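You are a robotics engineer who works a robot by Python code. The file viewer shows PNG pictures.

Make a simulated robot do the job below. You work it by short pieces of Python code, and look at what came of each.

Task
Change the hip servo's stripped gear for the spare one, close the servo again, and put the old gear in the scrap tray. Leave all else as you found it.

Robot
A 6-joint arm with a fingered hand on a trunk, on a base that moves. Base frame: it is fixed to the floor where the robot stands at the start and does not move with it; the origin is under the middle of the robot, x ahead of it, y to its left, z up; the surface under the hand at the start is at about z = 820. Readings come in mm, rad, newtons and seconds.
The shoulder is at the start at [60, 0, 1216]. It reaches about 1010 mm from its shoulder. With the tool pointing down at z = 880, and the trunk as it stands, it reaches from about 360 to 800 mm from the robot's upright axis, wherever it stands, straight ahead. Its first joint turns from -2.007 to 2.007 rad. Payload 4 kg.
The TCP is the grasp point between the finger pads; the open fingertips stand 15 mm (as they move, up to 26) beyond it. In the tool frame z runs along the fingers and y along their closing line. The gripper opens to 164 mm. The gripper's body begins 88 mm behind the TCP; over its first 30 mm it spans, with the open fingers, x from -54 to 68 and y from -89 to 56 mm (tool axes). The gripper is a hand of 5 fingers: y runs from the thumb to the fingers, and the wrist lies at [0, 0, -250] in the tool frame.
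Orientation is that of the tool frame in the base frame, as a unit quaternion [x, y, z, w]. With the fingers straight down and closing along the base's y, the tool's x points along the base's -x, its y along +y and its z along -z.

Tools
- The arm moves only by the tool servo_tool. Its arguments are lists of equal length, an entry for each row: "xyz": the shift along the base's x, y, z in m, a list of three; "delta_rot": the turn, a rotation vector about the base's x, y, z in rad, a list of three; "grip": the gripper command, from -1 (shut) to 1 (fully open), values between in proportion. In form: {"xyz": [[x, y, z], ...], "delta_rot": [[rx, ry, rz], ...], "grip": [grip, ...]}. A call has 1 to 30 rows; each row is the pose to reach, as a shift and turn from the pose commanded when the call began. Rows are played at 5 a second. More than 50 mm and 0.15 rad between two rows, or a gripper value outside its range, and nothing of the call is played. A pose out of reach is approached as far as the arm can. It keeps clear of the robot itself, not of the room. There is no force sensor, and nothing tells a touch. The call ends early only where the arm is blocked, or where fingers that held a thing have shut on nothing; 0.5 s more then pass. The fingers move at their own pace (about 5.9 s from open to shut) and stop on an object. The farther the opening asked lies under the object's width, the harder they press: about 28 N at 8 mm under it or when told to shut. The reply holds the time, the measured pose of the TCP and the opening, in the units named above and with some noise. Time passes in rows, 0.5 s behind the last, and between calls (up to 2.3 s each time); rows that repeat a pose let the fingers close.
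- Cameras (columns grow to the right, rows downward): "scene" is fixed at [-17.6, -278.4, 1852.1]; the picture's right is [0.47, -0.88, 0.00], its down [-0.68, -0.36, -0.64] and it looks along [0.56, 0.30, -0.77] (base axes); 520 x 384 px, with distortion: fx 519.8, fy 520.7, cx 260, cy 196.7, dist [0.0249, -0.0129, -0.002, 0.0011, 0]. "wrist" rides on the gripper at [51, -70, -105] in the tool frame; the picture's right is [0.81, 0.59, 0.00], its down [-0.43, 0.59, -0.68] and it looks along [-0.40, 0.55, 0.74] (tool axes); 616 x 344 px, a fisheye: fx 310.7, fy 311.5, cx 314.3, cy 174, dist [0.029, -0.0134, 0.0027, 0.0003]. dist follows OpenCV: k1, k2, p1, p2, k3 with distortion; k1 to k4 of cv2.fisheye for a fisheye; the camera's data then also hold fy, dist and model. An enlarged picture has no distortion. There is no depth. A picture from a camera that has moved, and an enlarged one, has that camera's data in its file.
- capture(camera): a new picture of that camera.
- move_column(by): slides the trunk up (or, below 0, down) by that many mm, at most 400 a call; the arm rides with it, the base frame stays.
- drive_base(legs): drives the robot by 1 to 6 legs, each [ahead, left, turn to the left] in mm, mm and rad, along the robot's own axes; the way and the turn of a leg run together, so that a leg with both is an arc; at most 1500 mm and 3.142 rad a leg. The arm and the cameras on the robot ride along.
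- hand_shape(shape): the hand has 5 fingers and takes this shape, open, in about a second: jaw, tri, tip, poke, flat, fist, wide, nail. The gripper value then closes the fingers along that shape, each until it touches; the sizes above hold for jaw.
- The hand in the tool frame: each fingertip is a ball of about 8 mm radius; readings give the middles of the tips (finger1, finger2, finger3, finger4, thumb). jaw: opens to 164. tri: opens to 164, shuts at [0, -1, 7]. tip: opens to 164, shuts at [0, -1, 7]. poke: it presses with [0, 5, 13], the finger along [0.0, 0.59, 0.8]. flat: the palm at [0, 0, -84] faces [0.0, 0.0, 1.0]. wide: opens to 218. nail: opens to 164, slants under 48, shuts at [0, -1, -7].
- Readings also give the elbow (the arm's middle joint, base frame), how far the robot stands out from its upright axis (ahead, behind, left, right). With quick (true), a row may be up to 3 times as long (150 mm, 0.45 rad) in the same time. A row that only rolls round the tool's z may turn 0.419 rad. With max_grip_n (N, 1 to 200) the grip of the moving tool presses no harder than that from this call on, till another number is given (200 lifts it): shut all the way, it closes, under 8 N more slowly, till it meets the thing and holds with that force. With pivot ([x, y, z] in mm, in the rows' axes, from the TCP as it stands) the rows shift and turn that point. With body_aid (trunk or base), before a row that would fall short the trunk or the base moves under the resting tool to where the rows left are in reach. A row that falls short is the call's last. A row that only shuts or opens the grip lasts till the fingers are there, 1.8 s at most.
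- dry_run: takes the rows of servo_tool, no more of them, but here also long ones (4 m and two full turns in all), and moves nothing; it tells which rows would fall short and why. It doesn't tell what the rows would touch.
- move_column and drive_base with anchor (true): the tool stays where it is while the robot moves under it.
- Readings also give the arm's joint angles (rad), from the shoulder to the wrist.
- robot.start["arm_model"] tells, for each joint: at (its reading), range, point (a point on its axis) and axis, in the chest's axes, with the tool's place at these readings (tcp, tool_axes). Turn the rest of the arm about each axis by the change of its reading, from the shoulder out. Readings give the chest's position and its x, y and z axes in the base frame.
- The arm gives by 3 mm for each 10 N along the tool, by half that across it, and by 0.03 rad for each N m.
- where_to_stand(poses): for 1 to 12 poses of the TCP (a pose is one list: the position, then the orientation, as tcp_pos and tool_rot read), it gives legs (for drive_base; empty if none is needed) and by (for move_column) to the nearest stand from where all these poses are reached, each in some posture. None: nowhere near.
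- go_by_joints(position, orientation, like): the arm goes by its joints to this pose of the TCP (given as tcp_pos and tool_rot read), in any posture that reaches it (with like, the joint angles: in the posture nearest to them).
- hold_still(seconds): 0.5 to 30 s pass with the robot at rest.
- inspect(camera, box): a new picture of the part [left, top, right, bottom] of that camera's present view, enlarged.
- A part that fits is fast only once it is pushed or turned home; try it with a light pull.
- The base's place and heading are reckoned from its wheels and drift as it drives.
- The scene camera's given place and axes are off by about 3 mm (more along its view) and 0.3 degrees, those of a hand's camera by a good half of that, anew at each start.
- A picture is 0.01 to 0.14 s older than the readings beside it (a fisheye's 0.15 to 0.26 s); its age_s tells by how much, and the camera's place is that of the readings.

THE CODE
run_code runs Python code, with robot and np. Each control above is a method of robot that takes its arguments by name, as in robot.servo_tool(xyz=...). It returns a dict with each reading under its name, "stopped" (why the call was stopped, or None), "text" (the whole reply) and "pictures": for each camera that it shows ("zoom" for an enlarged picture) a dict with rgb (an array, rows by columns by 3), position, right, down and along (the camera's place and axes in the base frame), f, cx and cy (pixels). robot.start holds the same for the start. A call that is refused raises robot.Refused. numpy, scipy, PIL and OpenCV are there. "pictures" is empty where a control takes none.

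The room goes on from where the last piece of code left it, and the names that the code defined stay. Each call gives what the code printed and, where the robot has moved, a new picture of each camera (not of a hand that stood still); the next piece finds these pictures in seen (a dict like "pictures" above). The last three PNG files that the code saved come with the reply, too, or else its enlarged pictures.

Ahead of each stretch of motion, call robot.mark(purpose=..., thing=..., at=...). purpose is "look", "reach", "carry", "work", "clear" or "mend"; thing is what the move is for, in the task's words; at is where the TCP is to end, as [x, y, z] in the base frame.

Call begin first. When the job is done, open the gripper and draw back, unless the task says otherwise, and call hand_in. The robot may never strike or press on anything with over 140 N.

Request:
begin()

```text
The code runs in /workdir/runs/start0.
time_s: 0.0
tcp_pos: [477.1, 206.0, 1077.0]
tool_rot: [0.0, 1.0, -0.001, -0.001]
opening: 164.0
shape: jaw
fingertips: [[84.6, -27.6, 7.4], [53.4, 73.5, 6.8], [-53.4, 72.8, 7.2], [-84.6, -27.3, 7.1], [-0.1, -90.4, 7.0]]
joint angles: [-0.459, 0.243, 0.0, 1.998, 0.0, 0.899, -1.114]
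elbow: [168.8, 52.3, 1546.6]
trunk travel left (down, up): [-744.0, 246.0]
robot x, y, heading: [0.1, 0.9, 0.003]
stands out: [573.0, 308.0, 308.0, 308.0]
chest position: [1.1, 1.6, 1215.8]
chest axes: [[1.0, 0.0, -0.001], [0.0, 1.0, -0.0015], [0.001, 0.0015, 1.0]]
at 0 s; pictures: scene, wrist
```

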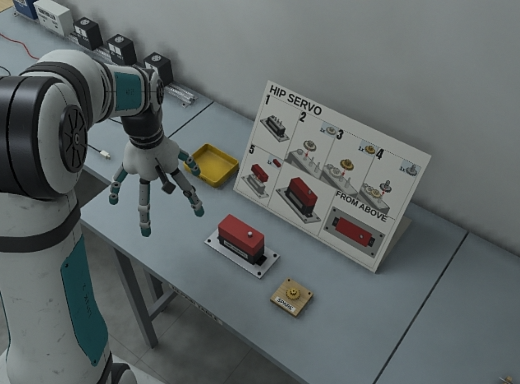

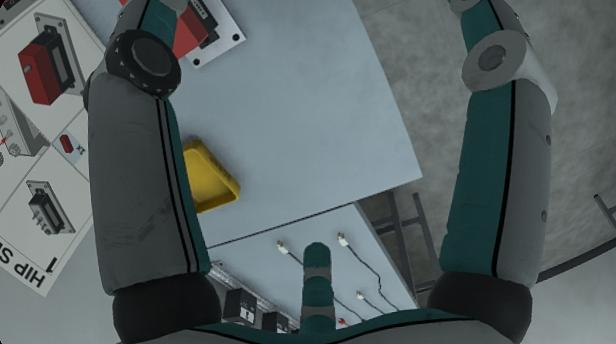

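```python
from PIL import Image
import cv2
print({k:v for k,v in robot.start.items() if k not in('pictures',)})
for k,p in robot.start['pictures'].items():
    print(k,{a:b for a,b in p.items() if a!='rgb'})
Z={}
def zoom(cam,box,name):
    r=robot.inspect(camera=cam,box=box)
    p=r['pictures']['zoom']
    Z[name]=p
    Image.fromarray(p['rgb']).save(name+'.png')
    print(name,p['rgb'].shape,{a:b for a,b in p.items() if a!='rgb'})
    return p
zoom('scene',[225,70,440,280],'card')
zoom('scene',[195,200,290,285],'servo')
zoom('scene',[260,265,325,325],'spare')
```

```text
{'stopped': None, 'text': 'time_s: 0.0\ntcp_pos: [477.1, 206.0, 1077.0]\ntool_rot: [0.0, 1.0, -0.001, -0.001]\nopening: 164.0\nshape: jaw\nfingertips: [[84.6, -27.6, 7.4], [53.4, 73.5, 6.8], [-53.4, 72.8, 7.2], [-84.6, -27.3, 7.1], [-0.1, -90.4, 7.0]]\njoint angles: [-0.459, 0.243, 0.0, 1.998, 0.0, 0.899, -1.114]\nelbow: [168.8, 52.3, 1546.6]\ntrunk travel left (down, up): [-744.0, 246.0]\nrobot x, y, heading: [0.1, 0.9, 0.003]\nstands out: [573.0, 308.0, 308.0, 308.0]\nchest position: [1.1, 1.6, 1215.8]\nchest axes: [[1.0, 0.0, -0.001], [0.0, 1.0, -0.0015], [0.001, 0.0015, 1.0]]', 'time_s': 0.0, 'tcp_pos': [477.1, 206.0, 1077.0], 'tool_rot': [0.0, 1.0, -0.001, -0.001], 'opening': 164.0, 'shape': 'jaw', 'fingertips': [[84.6, -27.6, 7.4], [53.4, 73.5, 6.8], [-53.4, 72.8, 7.2], [-84.6, -27.3, 7.1], [-0.1, -90.4, 7.0]], 'joint angles': [-0.459, 0.243, 0.0, 1.998, 0.0, 0.899, -1.114], 'elbow': [168.8, 52.3, 1546.6], 'trunk travel left (down, up)': [-744.0, 246.0], 'robot x, y, heading': [0.1, 0.9, 0.003], 'stands out': [573.0, 308.0, 308.0, 308.0], 'chest position': [1.1, 1.6, 1215.8], 'chest axes': [[1.0, 0.0, -0.001], [0.0, 1.0, -0.0015], [0.001, 0.0015, 1.0]], 'arm_model': {'at': [-0.45832, 0.24312, 0.0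, 1.99927, 0.00052, 0.89902, -1.11265], 'range': [[-1.95477, 1.95477], [-0.31416, 2.70526], [0.0, 0.0], [0.03491, 2.56563], [-2.86234, 2.86234], [-1.41372, 1.41372], [-3.00197, 3.00197]], 'point': [[58.8, -1.7, -99.6], [58.7, -1.9, 0.4], [81.5, 9.3, 103.1], [168.5, 52.0, 333.6], [281.1, 107.6, 283.8], [474.2, 203.1, 113.1], [474.3, 203.2, 43.1]], 'axis': [[0.001, 0.0015, -1.0], [-0.4425, 0.8968, 0.0009], [0.0, 0.0, 0.0], [-0.4425, 0.8968, 0.0009], [0.7027, 0.3474, -0.621], [-0.4423, 0.8969, 0.0013], [0.0011, 0.002, -1.0]], 'slides': [False, False, False, False, False, False, False], 'tcp': [474.5, 203.5, -136.9], 'tool_axes': [[-1.0, 0.0, -0.0011], [0.0, 1.0, 0.002], [0.0011, 0.002, -1.0]]}}
scene {'position': array([ -17.6, -278.4, 1852.1]), 'right': array([ 0.4744, -0.8803,  0.    ]), 'down': array([-0.6759, -0.3642, -0.6408]), 'along': array([ 0.5641,  0.304 , -0.7677]), 'f': 519.8, 'cx': 260.0, 'cy': 196.7, 'fy': 520.7, 'dist': array([ 0.0249, -0.0129, -0.002 ,  0.0011,  0.    ]), 'model': 'radial', 'age_s': 0.016}
wrist {'position': array([ 426.2,  136.3, 1181.6]), 'right': array([-8.094e-01,  5.872e-01,  1.000e-04]), 'down': array([0.4329, 0.5965, 0.6758]), 'along': array([ 0.3968,  0.5472, -0.7371]), 'f': 310.7, 'cx': 314.3, 'cy': 174.0, 'fy': 311.5, 'dist': array([ 0.029 , -0.0134,  0.0027,  0.0003]), 'model': 'fisheye', 'age_s': 0.179}
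card (385, 520, 3) {'position': array([ -17.6, -278.4, 1852.1]), 'right': array([ 0.4744, -0.8803,  0.    ]), 'down': array([-0.6759, -0.3642, -0.6408]), 'along': array([ 0.5641,  0.304 , -0.7677]), 'f': 956.6, 'cx': 127.1, 'cy': 232.0, 'age_s': 0.016}
servo (385, 520, 3) {'position': array([ -17.6, -278.4, 1852.1]), 'right': array([ 0.4744, -0.8803,  0.    ]), 'down': array([-0.6759, -0.3642, -0.6408]), 'along': array([ 0.5641,  0.304 , -0.7677]), 'f': 2357.3, 'cx': 339.3, 'cy': -14.9, 'age_s': 0.016}
spare (385, 520, 3) {'position': array([ -17.6, -278.4, 1852.1]), 'right': array([ 0.4744, -0.8803,  0.    ]), 'down': array([-0.6759, -0.3642, -0.6408]), 'along': array([ 0.5641,  0.304 , -0.7677]), 'f': 3345.5, 'cx': 50.9, 'cy': -439.1, 'age_s': 0.016}
at 0 s; pictures: card.png, servo.png, spare.png
```

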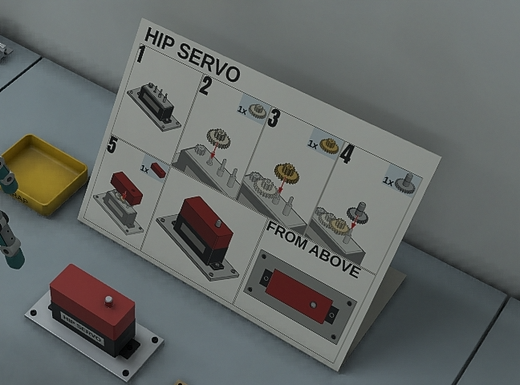

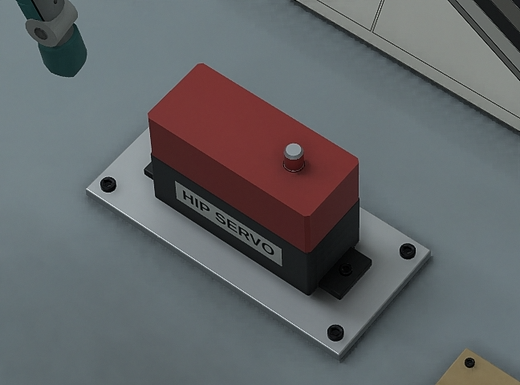

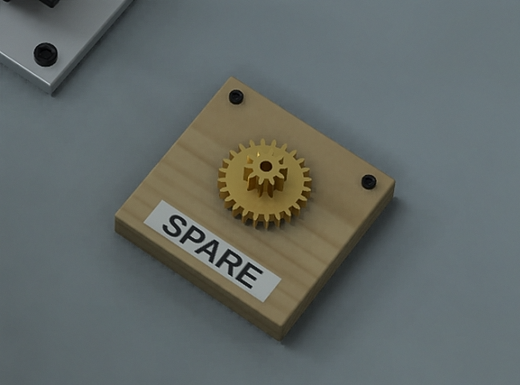

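```python
zoom('scene',[240,85,345,175],'c1')
zoom('scene',[305,120,400,210],'c2')
zoom('scene',[350,135,435,225],'c3')
```

```text
c1 (385, 520, 3) {'position': array([ -17.6, -278.4, 1852.1]), 'right': array([ 0.4744, -0.8803,  0.    ]), 'down': array([-0.6759, -0.3642, -0.6408]), 'along': array([ 0.5641,  0.304 , -0.7677]), 'f': 2234.4, 'cx': 120.5, 'cy': 478.1, 'age_s': 0.016}
c2 (385, 520, 3) {'position': array([ -17.6, -278.4, 1852.1]), 'right': array([ 0.4744, -0.8803,  0.    ]), 'down': array([-0.6759, -0.3642, -0.6408]), 'along': array([ 0.5641,  0.304 , -0.7677]), 'f': 2230.3, 'cx': -136.0, 'cy': 327.7, 'age_s': 0.016}
c3 (385, 520, 3) {'position': array([ -17.6, -278.4, 1852.1]), 'right': array([ 0.4744, -0.8803,  0.    ]), 'down': array([-0.6759, -0.3642, -0.6408]), 'along': array([ 0.5641,  0.304 , -0.7677]), 'f': 2232.4, 'cx': -307.3, 'cy': 263.6, 'age_s': 0.016}
at 0 s; pictures: c1.png, c2.png, c3.png
```

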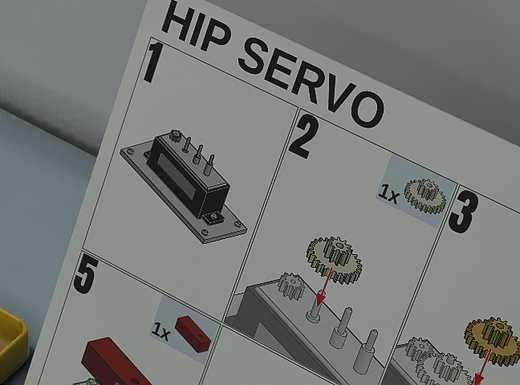

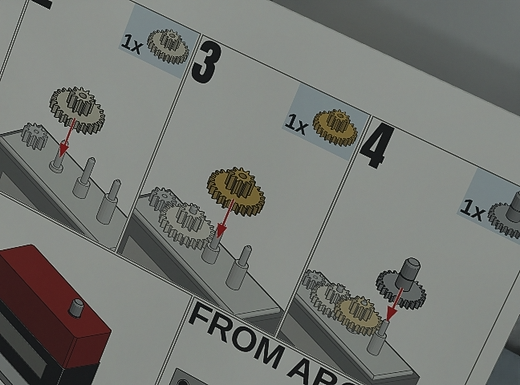

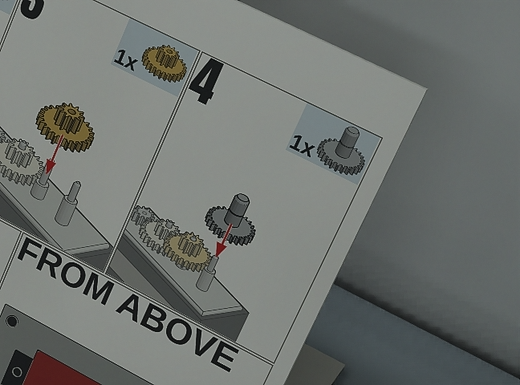

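```python
zoom('scene',[230,135,330,230],'c4')
zoom('scene',[315,185,405,275],'c5')
zoom('scene',[175,130,250,200],'tray')
```

```text
c4 (385, 520, 3) {'position': array([ -17.6, -278.4, 1852.1]), 'right': array([ 0.4744, -0.8803,  0.    ]), 'down': array([-0.6759, -0.3642, -0.6408]), 'along': array([ 0.5641,  0.304 , -0.7677]), 'f': 2112.7, 'cx': 178.8, 'cy': 249.8, 'age_s': 0.016}
c5 (385, 520, 3) {'position': array([ -17.6, -278.4, 1852.1]), 'right': array([ 0.4744, -0.8803,  0.    ]), 'down': array([-0.6759, -0.3642, -0.6408]), 'along': array([ 0.5641,  0.304 , -0.7677]), 'f': 2230.3, 'cx': -168.2, 'cy': 49.8, 'age_s': 0.016}
tray (385, 520, 3) {'position': array([ -17.6, -278.4, 1852.1]), 'right': array([ 0.4744, -0.8803,  0.    ]), 'down': array([-0.6759, -0.3642, -0.6408]), 'along': array([ 0.5641,  0.304 , -0.7677]), 'f': 2866.4, 'cx': 521.9, 'cy': 366.5, 'age_s': 0.016}
at 0 s; pictures: c4.png, c5.png, tray.png
```

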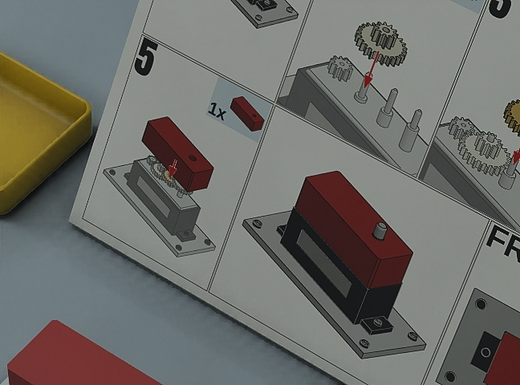

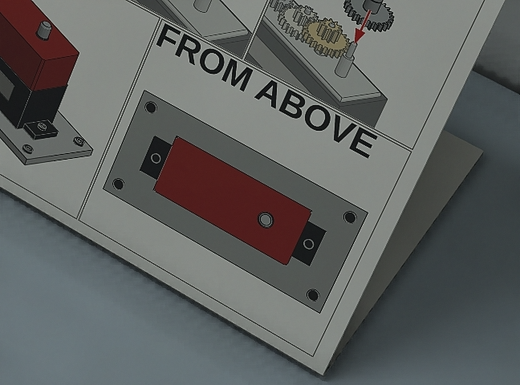

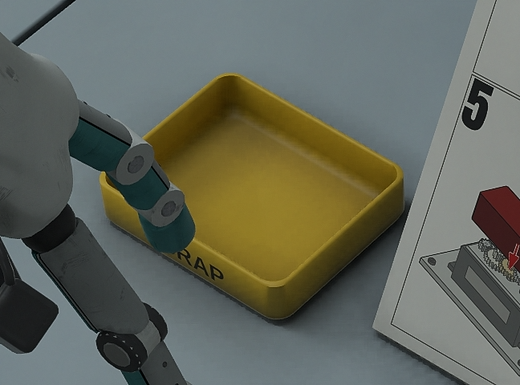

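```python
from scipy.spatial.transform import Rotation as Rot
from scipy.optimize import least_squares
np.set_printoptions(precision=2,suppress=True)
def camR(p): return np.array([p['right'],p['down'],p['along']],float)
def ray(p,u,v):
    fy=p.get('fy',p['f'])
    K=np.array([[p['f'],0,p['cx']],[0,fy,p['cy']],[0,0,1.]])
    m=p.get('model')
    pt=np.array([[[u,v]]],float)
    if m=='fisheye': x,y=cv2.fisheye.undistortPoints(pt,K,np.array(p['dist'],float))[0,0]
    elif m=='radial': x,y=cv2.undistortPoints(pt,K,np.array(p['dist'],float))[0,0]
    else: x,y=(u-p['cx'])/p['f'],(v-p['cy'])/fy
    d=camR(p).T@np.array([x,y,1.]); return np.array(p['position'],float),d/np.linalg.norm(d)
def onz(p,u,v,z):
    o,d=ray(p,u,v); return o+d*(z-o[2])/d[2]
def proj(p,X):
    X=np.atleast_2d(np.array(X,float)); c=(X-p['position'])@camR(p).T
    fy=p.get('fy',p['f']); m=p.get('model')
    K=np.array([[p['f'],0,p['cx']],[0,fy,p['cy']],[0,0,1.]])
    if m=='fisheye':
        r=np.hypot(c[:,0],c[:,1]); th=np.arctan2(r,c[:,2]); k=p['dist']
        td=th*(1+k[0]*th**2+k[1]*th**4+k[2]*th**6+k[3]*th**8); s=td/np.maximum(r,1e-9)
        return np.c_[p['f']*c[:,0]*s+p['cx'],fy*c[:,1]*s+p['cy']]
    if m=='radial': return cv2.projectPoints(c,np.zeros(3),np.zeros(3),K,np.array(p['dist'],float))[0][:,0]
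    return np.c_[p['f']*c[:,0]/c[:,2]+p['cx'],fy*c[:,1]/c[:,2]+p['cy']]
def zoom(cam,box,name,n=1,up=2,show=True):
    ps=[robot.inspect(camera=cam,box=[int(round(b)) for b in box])['pictures']['zoom'] for i in range(n)]
    p=dict(ps[0]); p['rgb']=np.mean([q['rgb'].astype(float) for q in ps],0).round().astype(np.uint8)
    for k in('position','right','down','along'): p[k]=np.mean([q[k] for q in ps],0)
    Z[name]=p
    if show: save(p['rgb'],name,up)
    return p
def save(a,name,up=2,gain=1.3):
    a=np.clip(a.astype(float)*gain,0,255).astype(np.uint8)
    Image.fromarray(cv2.resize(a,None,fx=up,fy=up,interpolation=cv2.INTER_CUBIC)).save(name+'.png')
p=zoom('scene',[198,210,288,280],'servo',n=4); print({a:b for a,b in p.items() if a!='rgb'})
p=zoom('scene',[262,273,322,321],'spare',n=4); print({a:b for a,b in p.items() if a!='rgb'})
p=zoom('wrist',[150,0,270,80],'wservo',n=4); print({a:b for a,b in p.items() if a!='rgb'})
```

```text
{'position': array([ -17.6, -278.4, 1852.1]), 'right': array([ 0.47, -0.88,  0.  ]), 'down': array([-0.68, -0.36, -0.64]), 'along': array([ 0.56,  0.3 , -0.77]), 'f': 2863.0, 'cx': 353.6, 'cy': -73.3, 'age_s': 0.016}
{'position': array([ -17.6, -278.4, 1852.1]), 'right': array([ 0.47, -0.88,  0.  ]), 'down': array([-0.68, -0.36, -0.64]), 'along': array([ 0.56,  0.3 , -0.77]), 'f': 4174.7, 'cx': 3.1, 'cy': -611.8, 'age_s': 0.016}
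{'position': array([ 426.2,  136.3, 1181.6]), 'right': array([-0.81,  0.59,  0.  ]), 'down': array([0.43, 0.6 , 0.68]), 'along': array([ 0.4 ,  0.55, -0.74]), 'f': 1219.1, 'cx': 795.6, 'cy': 918.4, 'age_s': 0.179}
at 0 s; pictures: servo.png, spare.png, wservo.png
```

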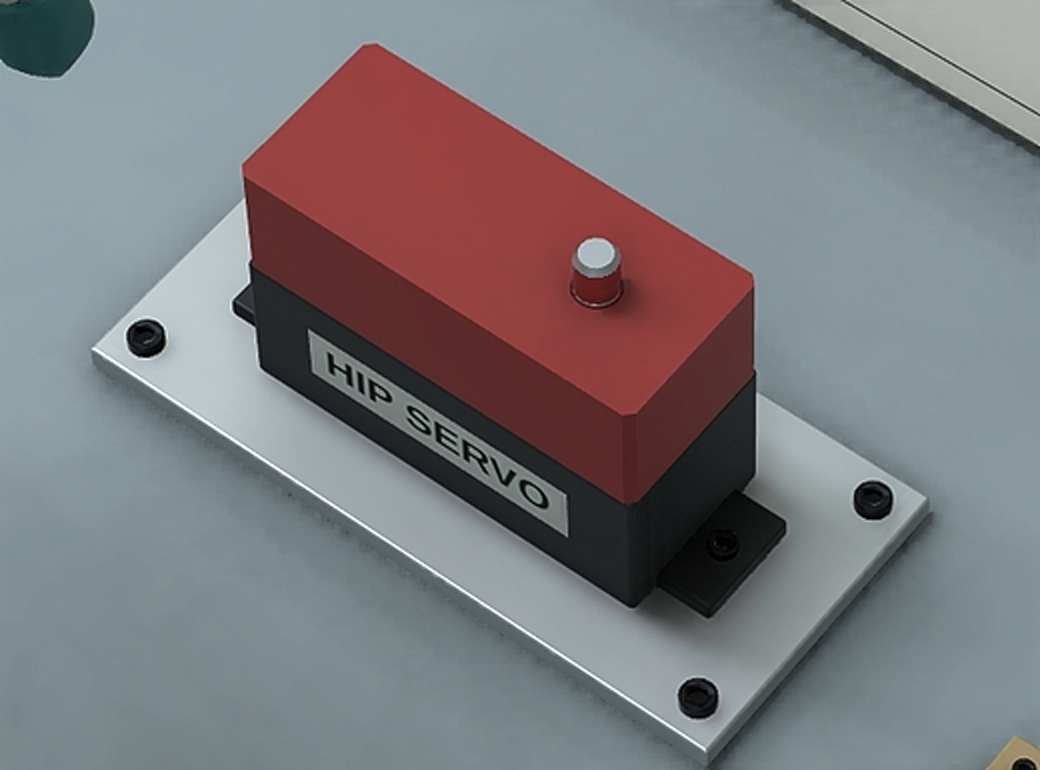

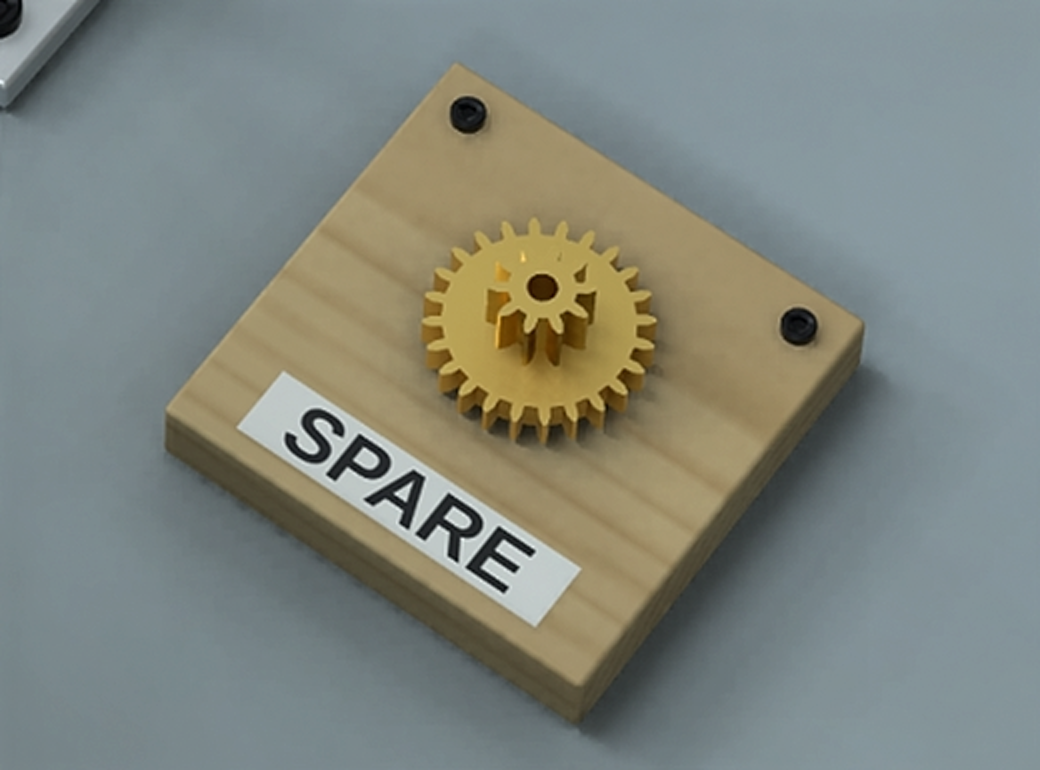

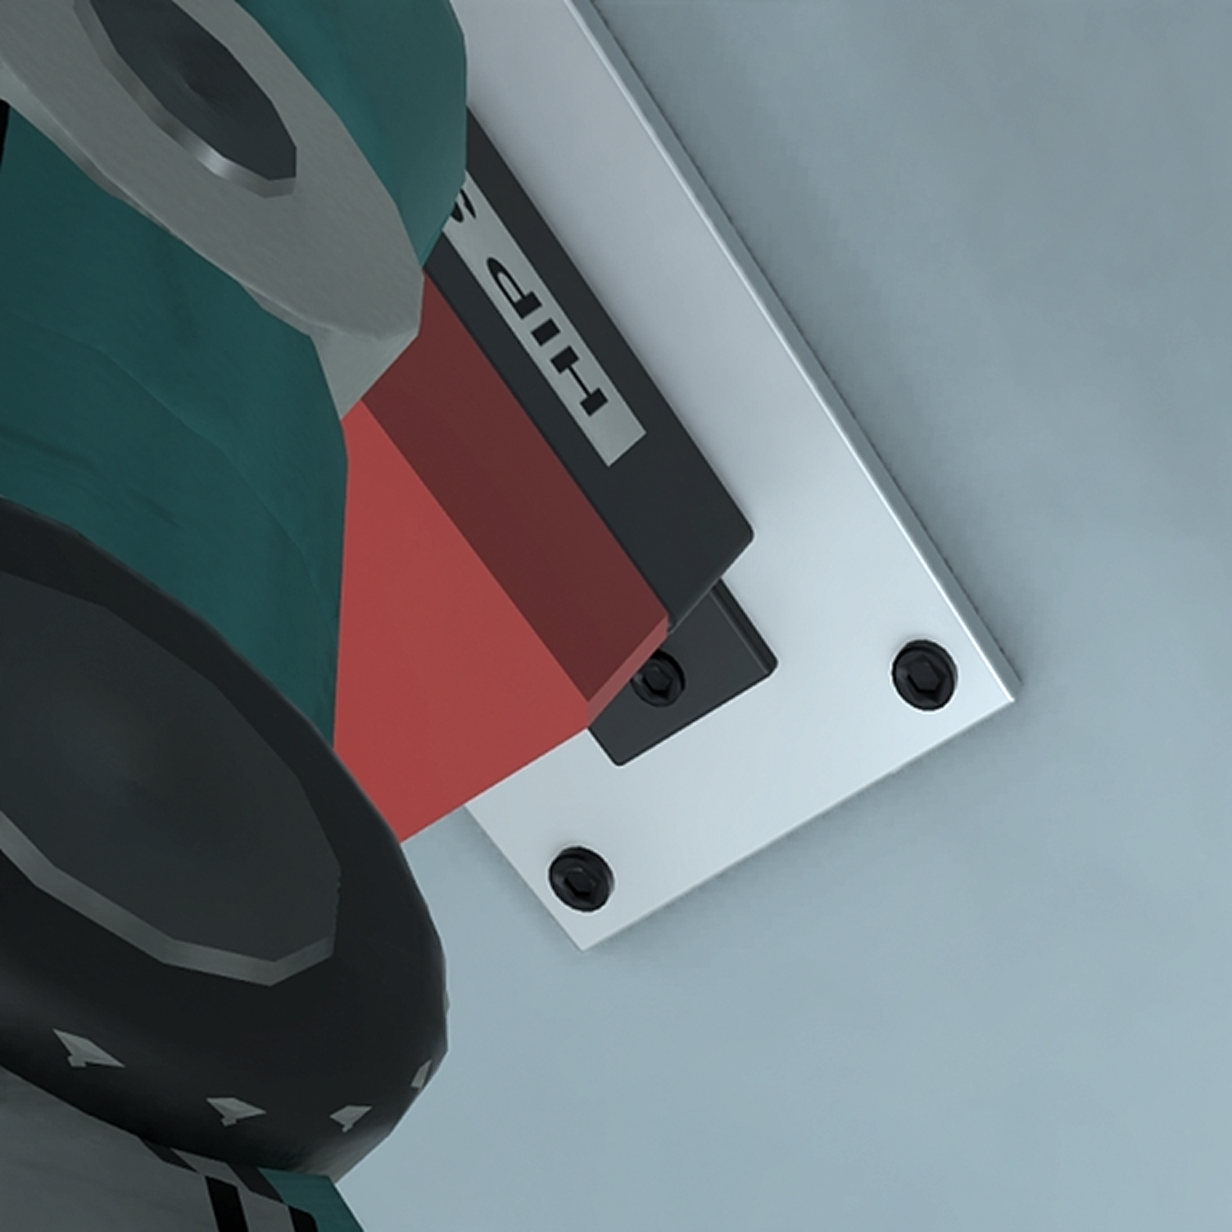

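```python
def U(a,b,up=2): return ((a+.5)/up-.5,(b+.5)/up-.5)
def tri(obs):
    A=np.zeros((3,3));b=np.zeros(3);rs=[]
    for p,(u,v) in obs:
        o,d=ray(p,u,v);M=np.eye(3)-np.outer(d,d);A+=M;b+=M@o;rs.append((o,M))
    X=np.linalg.solve(A,b); return X,[round(float(np.linalg.norm(M@(X-o))),2) for o,M in rs]
s=Z['servo'];w=Z['wservo'];sp=Z['spare']
print('plate corner',tri([(s,U(92,349)),(w,U(1013,701))]))
print('screw',tri([(s,U(145,335)),(w,U(924,679))]))
print('cover top',tri([(s,U(244,176)),(w,U(589,700))]))
print('cover bottom',tri([(s,U(252,262)),(w,U(667,617))]))
print('label',tri([(s,U(308,328)),(w,U(610,465))]),tri([(s,U(312,372)),(w,U(646,433))]))
for z in (824,):
    print([onz(s,*U(*q),z) for q in[(92,349),(706,752),(930,499)]])
    print([onz(w,*U(*q),z) for q in[(1013,701),(583,949)]])
for z in (895,):
    print([onz(s,*U(*q),z) for q in[(244,176),(243,165),(364,44),(377,43),(752,273),(754,287),(637,414),(622,415)]])
print([onz(sp,*U(*q),835) for q in[(166,411),(457,63),(865,321),(580,686)]])
print([onz(sp,*U(*q),840) for q in[(421,322),(657,320),(540,320)]])
print([onz(sp,*U(*q),853) for q in[(489,288),(597,288),(543,287),(527,287),(559,287)]])
```

```text
plate corner (array([558.05, 182.89, 815.43]), [3.11, 3.11])
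screw (array([564.17, 172.71, 820.25]), [3.09, 3.09])
cover top (array([567.13, 144.44, 894.01]), [3.01, 3.01])
cover bottom (array([567.69, 144.87, 862.21]), [3.03, 3.03])
label (array([564.59, 129.85, 851.7 ]), [2.92, 2.92]) (array([565.06, 129.93, 834.79]), [3.14, 3.14])
[array([550.28, 180.21, 824.  ]), array([524.68,  14.25, 824.  ]), array([602.24,   1.66, 824.  ])]
[array([557.8 , 180.43, 824.  ]), array([634.91, 167.92, 824.  ])]
[array([563.11, 144.1 , 895.  ]), array([565.45, 145.76, 895.  ]), array([604.94, 139.81, 895.  ]), array([606.48, 137.52, 895.  ]), array([591.37,  39.46, 895.  ]), array([588.45,  37.44, 895.  ]), array([549.63,  43.46, 895.  ]), array([547.98,  46.  , 895.  ])]
[array([484.47, -32.5 , 835.  ]), array([552.43, -43.12, 835.  ]), array([ 542.33, -110.66,  835.  ]), array([ 474.28, -100.08,  835.  ])]
[array([510.63, -58.09, 840.  ]), array([526.22, -86.37, 840.  ]), array([518.63, -72.28, 840.  ])]
[array([512.86, -66.71, 853.  ]), array([519.8 , -79.58, 853.  ]), array([516.47, -73.08, 853.  ]), array([515.44, -71.17, 853.  ]), array([517.5 , -74.98, 853.  ])]
at 0 s; pictures: none, as the robot has not moved
```

```python
for i in range(4):
    r=robot.capture(camera='wrist'); p=r['pictures']['wrist']
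    print([k for k in r.keys()], r['text'], p['position'], np.array2string(p['along'],precision=4))
W0=p
S0=robot.capture(camera='scene')['pictures']['scene']
for n,q in dict(edge1=(80,217),edge2=(300,383),card1=(234,189),card2=(376,273),tray=(213,166)).items(): print(n,onz(S0,*q,820))
t=Z['tray']
print([onz(t,*q,845) for q in[(228,70),(408,172),(275,292),(95,178)]])
save(S0['rgb'],'s0');save(W0['rgb'],'w0')
import inspect as ins
print([m for m in dir(robot) if not m.startswith('_')])
```

```text
['stopped', 'text', 'taken', 'pictures'] taken [ 426.2  136.3 1181.6] [ 0.3968  0.5472 -0.7371]
['stopped', 'text', 'taken', 'pictures'] taken [ 426.2  136.3 1181.6] [ 0.3968  0.5472 -0.7371]
['stopped', 'text', 'taken', 'pictures'] taken [ 426.2  136.3 1181.6] [ 0.3968  0.5472 -0.7371]
['stopped', 'text', 'taken', 'pictures'] taken [ 426.2  136.3 1181.6] [ 0.3968  0.5472 -0.7371]
edge1 [468.78 495.05 820.  ]
edge2 [ 354.04 -168.28  820.  ]
card1 [731.55 202.67 820.  ]
card2 [ 666.18 -212.99  820.  ]
tray [775.67 294.3  820.  ]
[array([822.89, 341.77, 845.  ]), array([804.4 , 227.35, 845.  ]), array([707.58, 243.61, 845.  ]), array([729.02, 358.78, 845.  ])]
['Refused', 'start']
at 0 s; pictures: s0.png, w0.png
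```

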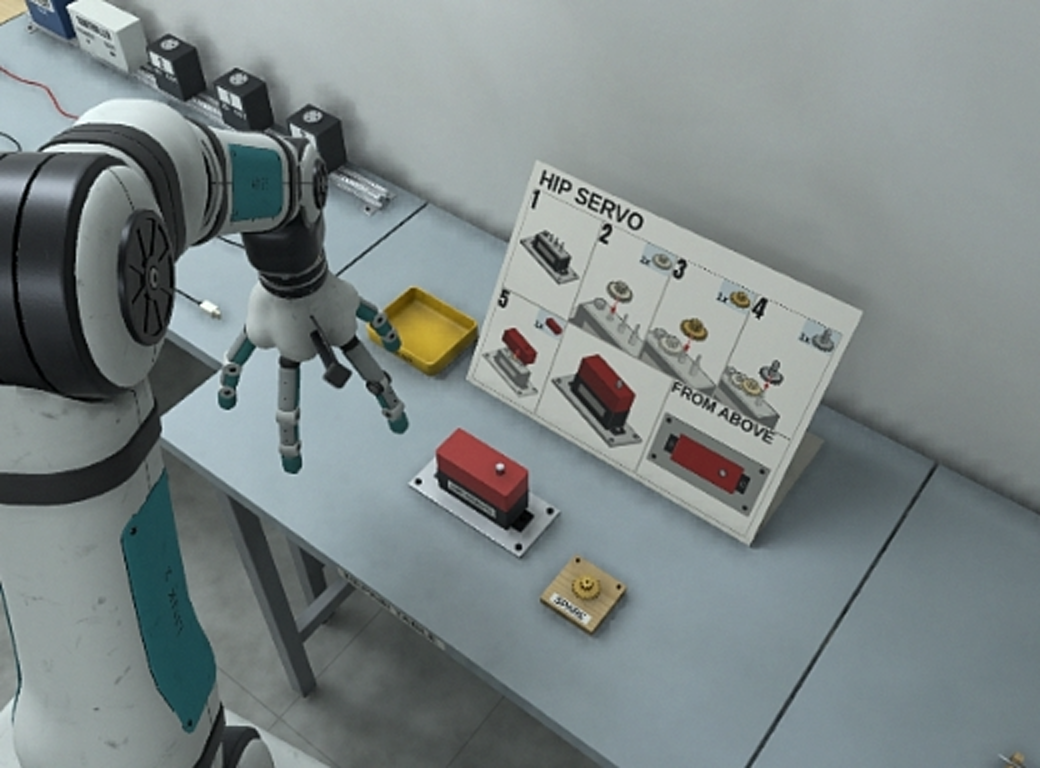

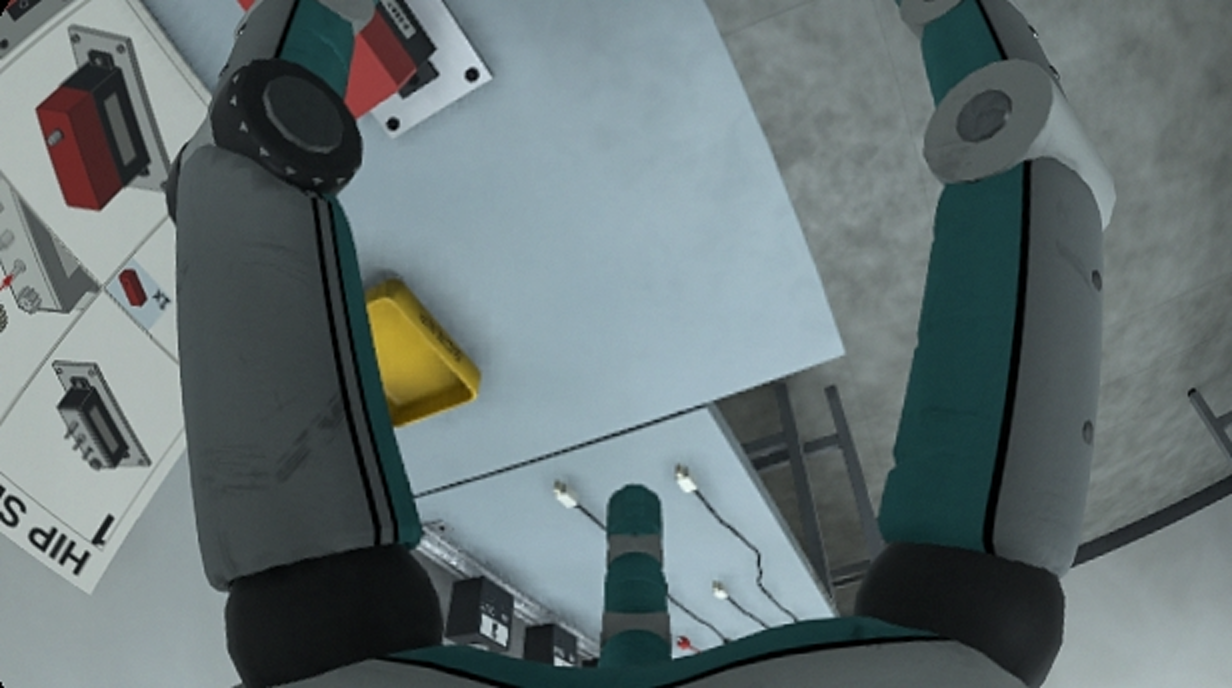

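```python
from scipy.interpolate import PchipInterpolator
CMD={'p':np.array([477.1,206.0,1077.0]),'R':Rot.from_quat([0,1,0,0]),'o':164.0}
RD=Rot.from_quat([0,1,0,0])
def yawR(deg): return Rot.from_euler('z',deg,degrees=True)*RD
def g(o): return float(np.clip(o/82-1,-1,1))
LOG=[]
def rep(r):
    global LAST
    LAST=r
    Rm=Rot.from_quat(r['tool_rot'])
    LOG.append((r['time_s'],CMD['p'].copy(),CMD['R'],r))
    print('t',r['time_s'],'stop',r['stopped'],'cmd',CMD['p'],'tcp',r['tcp_pos'],'d',np.array(r['tcp_pos'])-CMD['p'],'drot(mrad)',(Rm*CMD['R'].inv()).as_rotvec()*1e3,'open',r['opening'])
    print('  tips',r['fingertips'],'chest',r['chest position'])
def play(P,Rs,O,dry=False,**kw):
    rows=dict(xyz=[((np.array(p)-CMD['p'])/1e3).tolist() for p in P],delta_rot=[(R*CMD['R'].inv()).as_rotvec().tolist() for R in Rs],grip=[g(o) for o in O])
    if dry:
        r=robot.dry_run(**rows); print(r['text']); return r
    r=robot.servo_tool(**rows,**kw)
    CMD.update(p=np.array(P[-1],float),R=Rs[-1],o=O[-1]); rep(r)
    if r['stopped']: print(r['text'])
    return r
def path(pts,R=None,o=None,step=35,rstep=0.12,rad=25,n=None,rspan=(0,1)):
    "rounded polyline from the commanded pose through pts, eased at both ends"
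    Q=[CMD['p']]+[np.array(q,float) for q in pts]
    D=[Q[0]]
    for i in range(1,len(Q)-1):
        a,b=Q[i-1]-Q[i],Q[i+1]-Q[i];la,lb=np.linalg.norm(a),np.linalg.norm(b);r=min(rad,la*.5,lb*.5)
        for t in np.linspace(0,1,12): D.append(Q[i]+(1-t)**2*a/la*r+t*t*b/lb*r)
    D.append(Q[-1]);D=np.array(D);s=np.r_[0,np.cumsum(np.linalg.norm(np.diff(D,axis=0),axis=1))]
    R=CMD['R'] if R is None else R; o=CMD['o'] if o is None else o
    rv=(R*CMD['R'].inv()).as_rotvec()
    if n is None: n=int(max(2,np.ceil(1.25*s[-1]/step),np.ceil(1.25*np.linalg.norm(rv)/rstep/(rspan[1]-rspan[0]))))
    t=np.arange(1,n+1)/n;a=0.2
    f=np.where(t<a,t*t/(2*a),np.where(t>1-a,1-a-(1-t)**2/(2*a),t-a/2))/(1-a)
    P=[np.array([np.interp(x*s[-1],s,D[:,k]) for k in range(3)]) for x in f]
    fr=np.clip((f-rspan[0])/(rspan[1]-rspan[0]),0,1)
    return P,[Rot.from_rotvec(rv*x)*CMD['R'] for x in fr],[o]*n
def go(pts,R=None,o=None,dry=False,F=None,**kw):
    return play(*path(pts,R,o,**kw),dry=dry,**({} if F is None else {'max_grip_n':F}))
def grip(o,n=1,F=None):
    return play([CMD['p']]*n,[CMD['R']]*n,[o]*n,**({} if F is None else {'max_grip_n':F}))
YAW=-98.9
RS=yawR(YAW)
robot.mark(purpose='reach',thing="the hip servo's cover",at=[586,91,895])
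r=robot.hand_shape(shape='tri'); rep(r)
go([[586,91,990],[586,91,945]],RS,85,dry=True,rad=45)
r=go([[586,91,990],[586,91,945]],RS,85,rad=45)
print(r['text'],r['pictures'].keys())
```

```text
t 0.9 stop None cmd [ 477.1  206.  1077. ] tcp [477.2, 205.9, 1076.9] d [ 0.1 -0.1 -0.1] drot(mrad) [-2.  2.  0.] open 164.0
  tips [[112.4, -36.2, -10.2], [53.4, 73.5, 6.8], [-53.4, 72.8, 7.2], [-111.7, -35.2, -9.4], [-0.1, -90.4, 7.0]] chest [1.1, 1.6, 1215.8]
every row is in reach
fingertips at the last pose, as now bent (base frame): [[566.0, 207.0, 956.0], [665.0, 132.0, 939.0], [648.0, 27.0, 939.0], [532.0, -14.0, 956.0], [496.0, 105.0, 939.0]]
t 5.4 stop None cmd [586.  91. 945.] tcp [584.2, 91.5, 945.6] d [-1.8  0.5  0.6] drot(mrad) [-2.6   3.04  2.44] open 85.2
  tips [[112.6, -36.6, -11.3], [29.4, 41.8, 7.3], [-28.9, 40.8, 8.1], [-112.7, -36.1, -10.7], [-0.1, -51.1, 6.5]] chest [2.3, 0.8, 1215.8]
time_s: 5.4
tcp_pos: [584.2, 91.5, 945.6]
tool_rot: [0.759, 0.651, -0.002, 0.0]
opening: 85.2
shape: tri
fingertips: [[112.6, -36.6, -11.3], [29.4, 41.8, 7.3], [-28.9, 40.8, 8.1], [-112.7, -36.1, -10.7], [-0.1, -51.1, 6.5]]
joint angles: [-0.171, 0.627, 0.0, 1.806, 0.0, 0.71, 0.325]
elbow: [296.7, 41.6, 1480.1]
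joints allow a turn about the tool's z of: [2.618, -3.316]
trunk travel left (down, up): [-744.0, 246.0]
robot x, y, heading: [0.1, 0.9, 0.003]
stands out: [663.0, 308.0, 308.0, 308.0]
chest position: [2.3, 0.8, 1215.8]
chest axes: [[1.0, 0.0, -0.0017], [0.0, 1.0, -0.0012], [0.0017, 0.0012, 1.0]] dict_keys([])
at 5 s; pictures: scene, wrist
```

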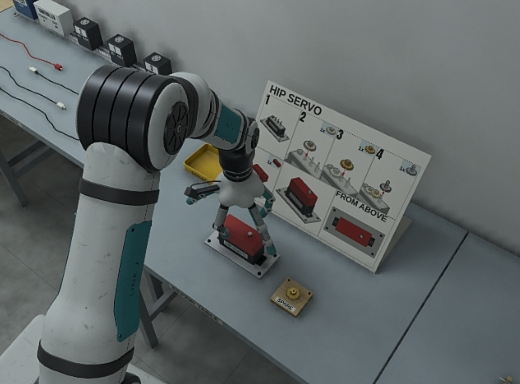

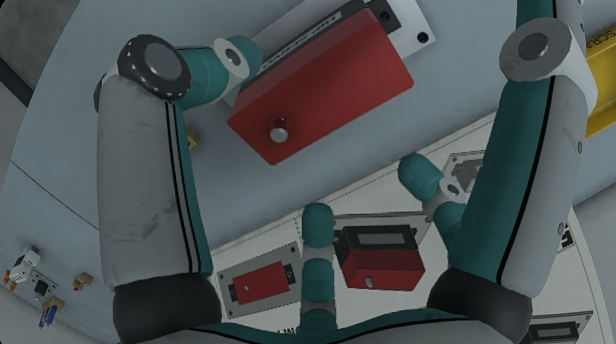

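```python
W1=seen['wrist'];S1=seen['scene']
print(W1['position'],np.array2string(camR(W1),precision=4))
p=zoom('wrist',[220,0,440,175],'w1',n=4); print({a:b for a,b in p.items() if a!='rgb'})
p=zoom('scene',[180,170,300,285],'s1',n=4); print({a:b for a,b in p.items() if a!='rgb'})
R1=LAST
```

```text
[ 524.4  151.3 1051.6] [[ 0.7037  0.7105 -0.0039]
 [ 0.525  -0.5163  0.6765]
 [ 0.4787 -0.4782 -0.7364]]
{'position': array([ 524.4,  151.3, 1051.6]), 'right': array([ 0.7 ,  0.71, -0.  ]), 'down': array([ 0.53, -0.52,  0.68]), 'along': array([ 0.48, -0.48, -0.74]), 'f': 746.9, 'cx': 259.8, 'cy': 552.2, 'age_s': 0.176}
{'position': array([ -17.6, -278.4, 1852.1]), 'right': array([ 0.47, -0.88,  0.  ]), 'down': array([-0.68, -0.36, -0.64]), 'along': array([ 0.56,  0.3 , -0.77]), 'f': 1743.2, 'cx': 327.0, 'cy': 89.2, 'age_s': 0.047}
at 5 s; pictures: w1.png, s1.png
```

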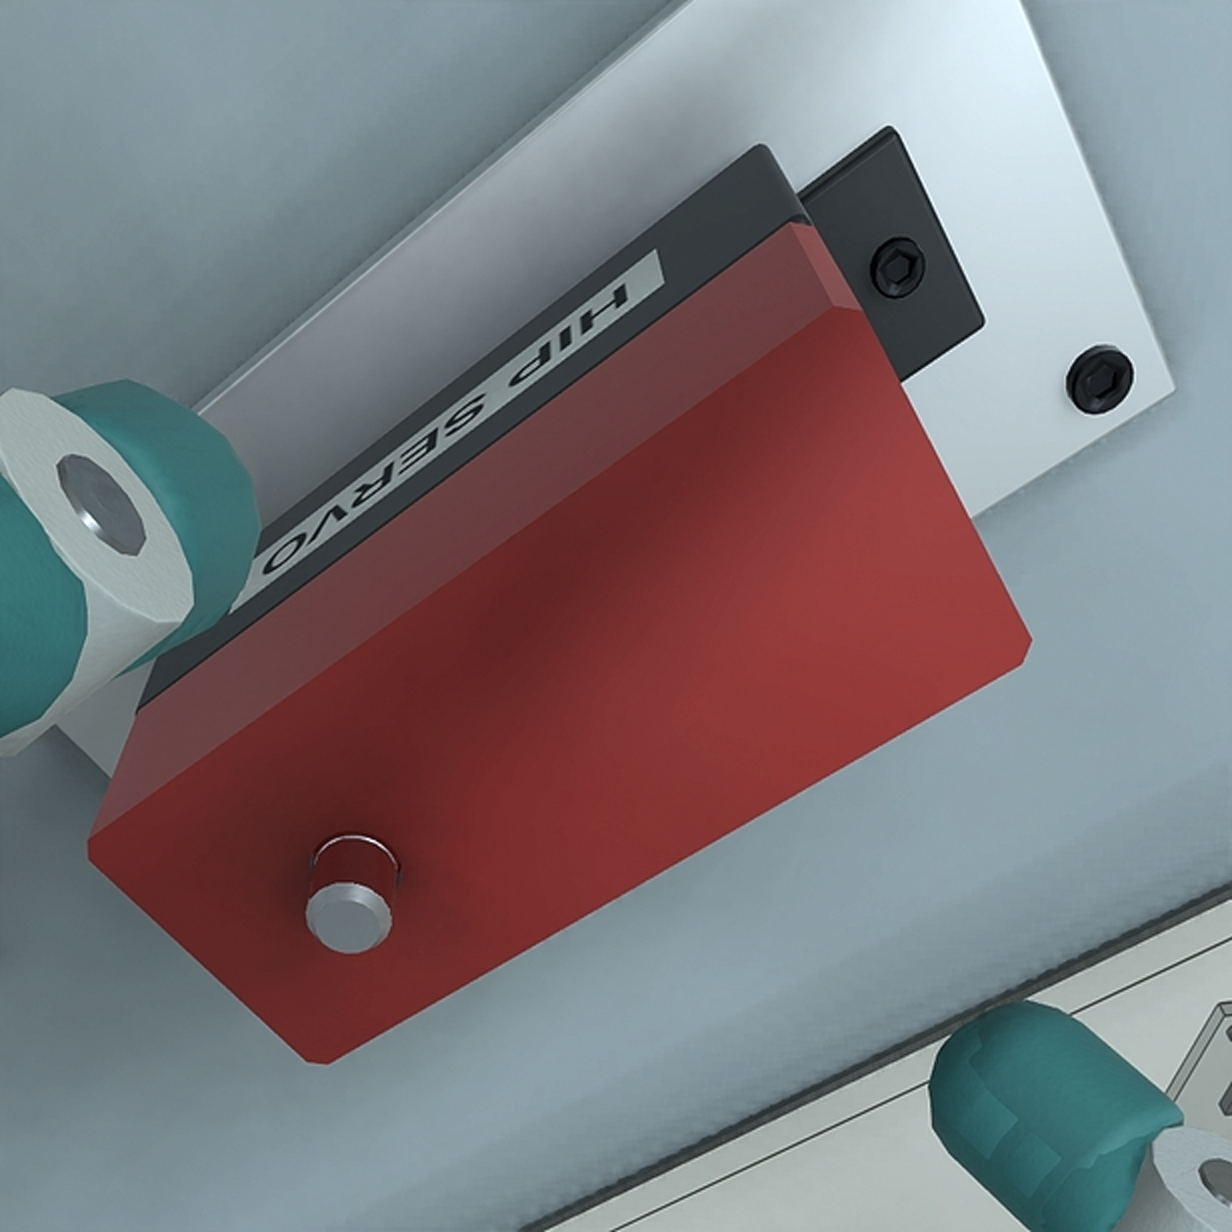

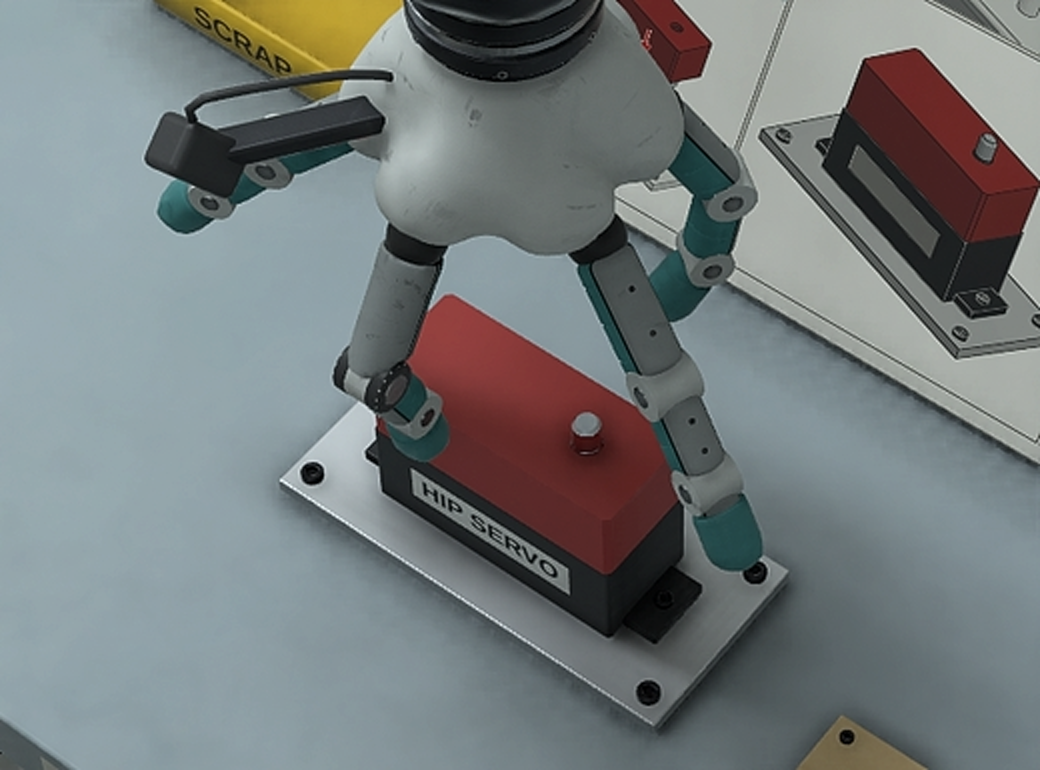

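```python
PAR=dict(x0=(583,20),y0=(92,20),th=(-8.8,5),hw=(22,5),hl=(52,5),ch=(2,2),zt=(895,20),zb=(863,20),pw=(39,5),pl=(84,5),zp=(824,3),bs=(-30,10),zs=(905,20),
 sw=(32,5),sl=(77,5),zsc=(827,10),lb=(35,10),lz1=(855,10),lz0=(838,10),la=(22.5,2))
for k in 'xyz':
    PAR['st'+k]=(0,3);PAR['sr'+k]=(0,5);PAR['wt'+k]=(0,1.7);PAR['wr'+k]=(0,3)
def SV(q,a,b,z):
    t=np.radians(q['th']);return np.array([q['x0']+a*np.cos(t)-b*np.sin(t),q['y0']+a*np.sin(t)+b*np.cos(t),z])
def corr(p,q,view):
    "camera with corrections; view None/'s' = scene, else name of the hand's stop"
    p=dict(p);Rc=camR(p);u,_,vt=np.linalg.svd(Rc);Rc=u@vt
    k='s' if view=='s' else 'w'
    t=np.array([q[k+'t'+c] for c in 'xyz']);r=np.array([q[k+'r'+c] for c in 'xyz'])
    if view!='s' and view+'tx' in q:
        t=t+np.array([q[view+'t'+c] for c in 'xyz']);r=r+np.array([q[view+'r'+c] for c in 'xyz'])
    p['position']=p['position']+Rc.T@t
    Rc=Rot.from_rotvec(r*1e-3).as_matrix()@Rc
    p['right'],p['down'],p['along']=Rc
    return p
OBS=[]
def addview(v):
    for c in 'xyz': PAR.setdefault(v+'t'+c,(0,.3));PAR.setdefault(v+'r'+c,(0,1.))
def add(pic,view,lst,up=2):
    if view!='s': addview(view)
    for e,(a,b) in lst: OBS.append((pic,view,compile(e,'e','eval'),np.array(U(a,b,up)),e))
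def solve(verbose=True):
    global Q,COV
    ks=list(PAR);m=np.array([PAR[k][0] for k in ks],float);sg=np.array([PAR[k][1] for k in ks],float)
    def res(x):
        q=dict(zip(ks,x));env=dict(q,S=lambda a,b,z:SV(q,a,b,z),np=np);cams={};out=[]
        for pic,view,e,uv,_ in OBS:
            if pic not in cams: cams[pic]=corr(Z[pic],q,view)
            out.append((proj(cams[pic],eval(e,env))[0]-uv)/0.6)
        return np.r_[np.concatenate(out),(x-m)/sg]
    x0=np.array([Q.get(k,PAR[k][0]) for k in ks],float) if 'Q' in globals() else m
    s=least_squares(res,x0,loss='soft_l1',f_scale=2);Q=dict(zip(ks,s.x));COV=np.linalg.inv(s.jac.T@s.jac);sd=np.sqrt(np.diag(COV))
    r=s.fun[:2*len(OBS)].reshape(-1,2)*.6
    print('rms px',np.sqrt((r**2).mean()))
    for o,e in zip(OBS,r):
        if np.hypot(*e)>1.5: print('  big',o[0],o[4],e)
    if verbose: print(' '.join(f'{k}={Q[k]:.2f}({d:.2f})' for k,d in zip(ks,sd) if not k.startswith('v')))
TOP=['S(-hw,hl-ch,zt)','S(-hw+ch,hl,zt)','S(hw-ch,hl,zt)','S(hw,hl-ch,zt)','S(hw,-hl+ch,zt)','S(hw-ch,-hl,zt)','S(-hw+ch,-hl,zt)','S(-hw,-hl+ch,zt)']
add('servo','s',list(zip(TOP,[(244,176),(243,165),(364,44),(377,43),(752,273),(754,287),(637,414),(622,415)]))+
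 [('S(-pw,pl,zp)',(92,349)),('S(-pw,-pl,zp)',(706,752)),('S(pw,-pl,zp)',(930,499)),('S(-sw,sl,zsc)',(145,335)),('S(-sw,-sl,zsc)',(698,695)),('S(sw,-sl,zsc)',(873,496)),
  ('S(-hw,hl-ch,zb)',(252,262)),('S(-hw,-hl+ch,zb)',(625,503)),('S(-hw+ch,-hl,zb)',(639,502)),('S(0,bs,zs)',(596,253)),('S(-la,lb,lz1)',(308,328)),('S(-la,lb,lz0)',(312,372)),('S(-la,-lb,lz1)',(566,493)),('S(-la,-lb,lz0)',(568,537))])
add('wservo','v0',[('S(-pw,pl,zp)',(1013,701)),('S(pw,pl,zp)',(583,949)),('S(-sw,sl,zsc)',(924,679)),('S(sw,sl,zsc)',(578,882)),(TOP[0],(589,700)),(TOP[1],(586,729)),('S(-hw,hl-ch,zb)',(667,617)),('S(-la,lb,lz1)',(610,465)),('S(-la,lb,lz0)',(646,433))])
add('w1','v1',list(zip(TOP,[(834,306),(861,310),(1032,639),(1023,663),(328,1064),(306,1062),(89,858),(89,839)]))+
 [('S(pw,pl,zp)',(1175,390)),('S(sw,sl,zsc)',(1101,383)),('S(-hw,hl-ch,zb)',(789,222)),('S(-hw+ch,hl,zb)',(812,225)),('S(-hw,-hl+ch,zb)',(137,715)),('S(0,bs,zs)',(347,923)),('S(-la,lb,lz1)',(665,286)),('S(-la,lb,lz0)',(656,249))])
solve()
```

```text
rms px 0.5184322933485166
  big w1 S(-hw+ch,hl,zb) [1.29 1.38]
x0=584.51(0.51) y0=89.84(0.50) th=-9.01(0.15) hw=21.93(0.09) hl=51.86(0.17) ch=1.96(0.06) zt=897.83(1.53) zb=866.55(1.59) pw=39.13(0.15) pl=84.09(0.26) zp=825.53(1.67) bs=-26.34(0.19) zs=909.33(1.53) sw=30.87(0.12) sl=75.60(0.24) zsc=828.67(1.66) lb=34.85(0.14) lz1=856.22(1.63) lz0=840.15(1.66) la=22.24(0.16) stx=2.09(2.25) srx=-3.92(1.93) wtx=-1.98(0.51) wrx=1.14(1.39) sty=-1.33(2.29) sry=-2.65(1.97) wty=-0.69(1.00) wry=0.93(2.03) stz=1.46(2.90) srz=-2.03(2.24) wtz=0.22(1.05) wrz=0.38(2.04)
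at 5 s; pictures: none, as the robot has not moved
```

```python
YAW=-99.1; RS=yawR(YAW)
OFF=np.array([-1.6,0.5,0.5])
tgt=SV(Q,3.0,0,889); print(tgt)
robot.mark(purpose='reach',thing="the hip servo's cover",at=tgt.round(1).tolist())
go([tgt-OFF],RS,68,n=5)
grip(38,F=28)
p=zoom('wrist',[180,0,480,290],'w2',n=2)
p=zoom('scene',[198,210,288,280],'s2',n=2)
```

```text
[587.47  89.37 889.  ]
t 6.9 stop None cmd [589.07  88.87 888.5 ] tcp [587.4, 88.2, 890.6] d [-1.67 -0.67  2.1 ] drot(mrad) [-2.6   3.04  5.93] open 67.8
  tips [[112.2, -36.8, -11.3], [23.0, 33.3, 6.0], [-24.8, 32.2, 7.1], [-112.6, -36.9, -11.2], [0.1, -42.5, 6.0]] chest [2.5, 0.8, 1215.8]
t 8.7 stop None cmd [589.07  88.87 888.5 ] tcp [586.9, 88.8, 889.3] d [-2.17 -0.07  0.8 ] drot(mrad) [-2.6   3.04  5.93] open 48.3
  tips [[92.7, -30.0, 3.5], [16.5, 25.4, 5.8], [-16.3, 24.2, 5.7], [-94.0, -29.7, 2.4], [-0.4, -29.1, 5.3]] chest [2.8, 0.8, 1215.7]
at 9 s; pictures: scene, wrist, w2.png, s2.png
```

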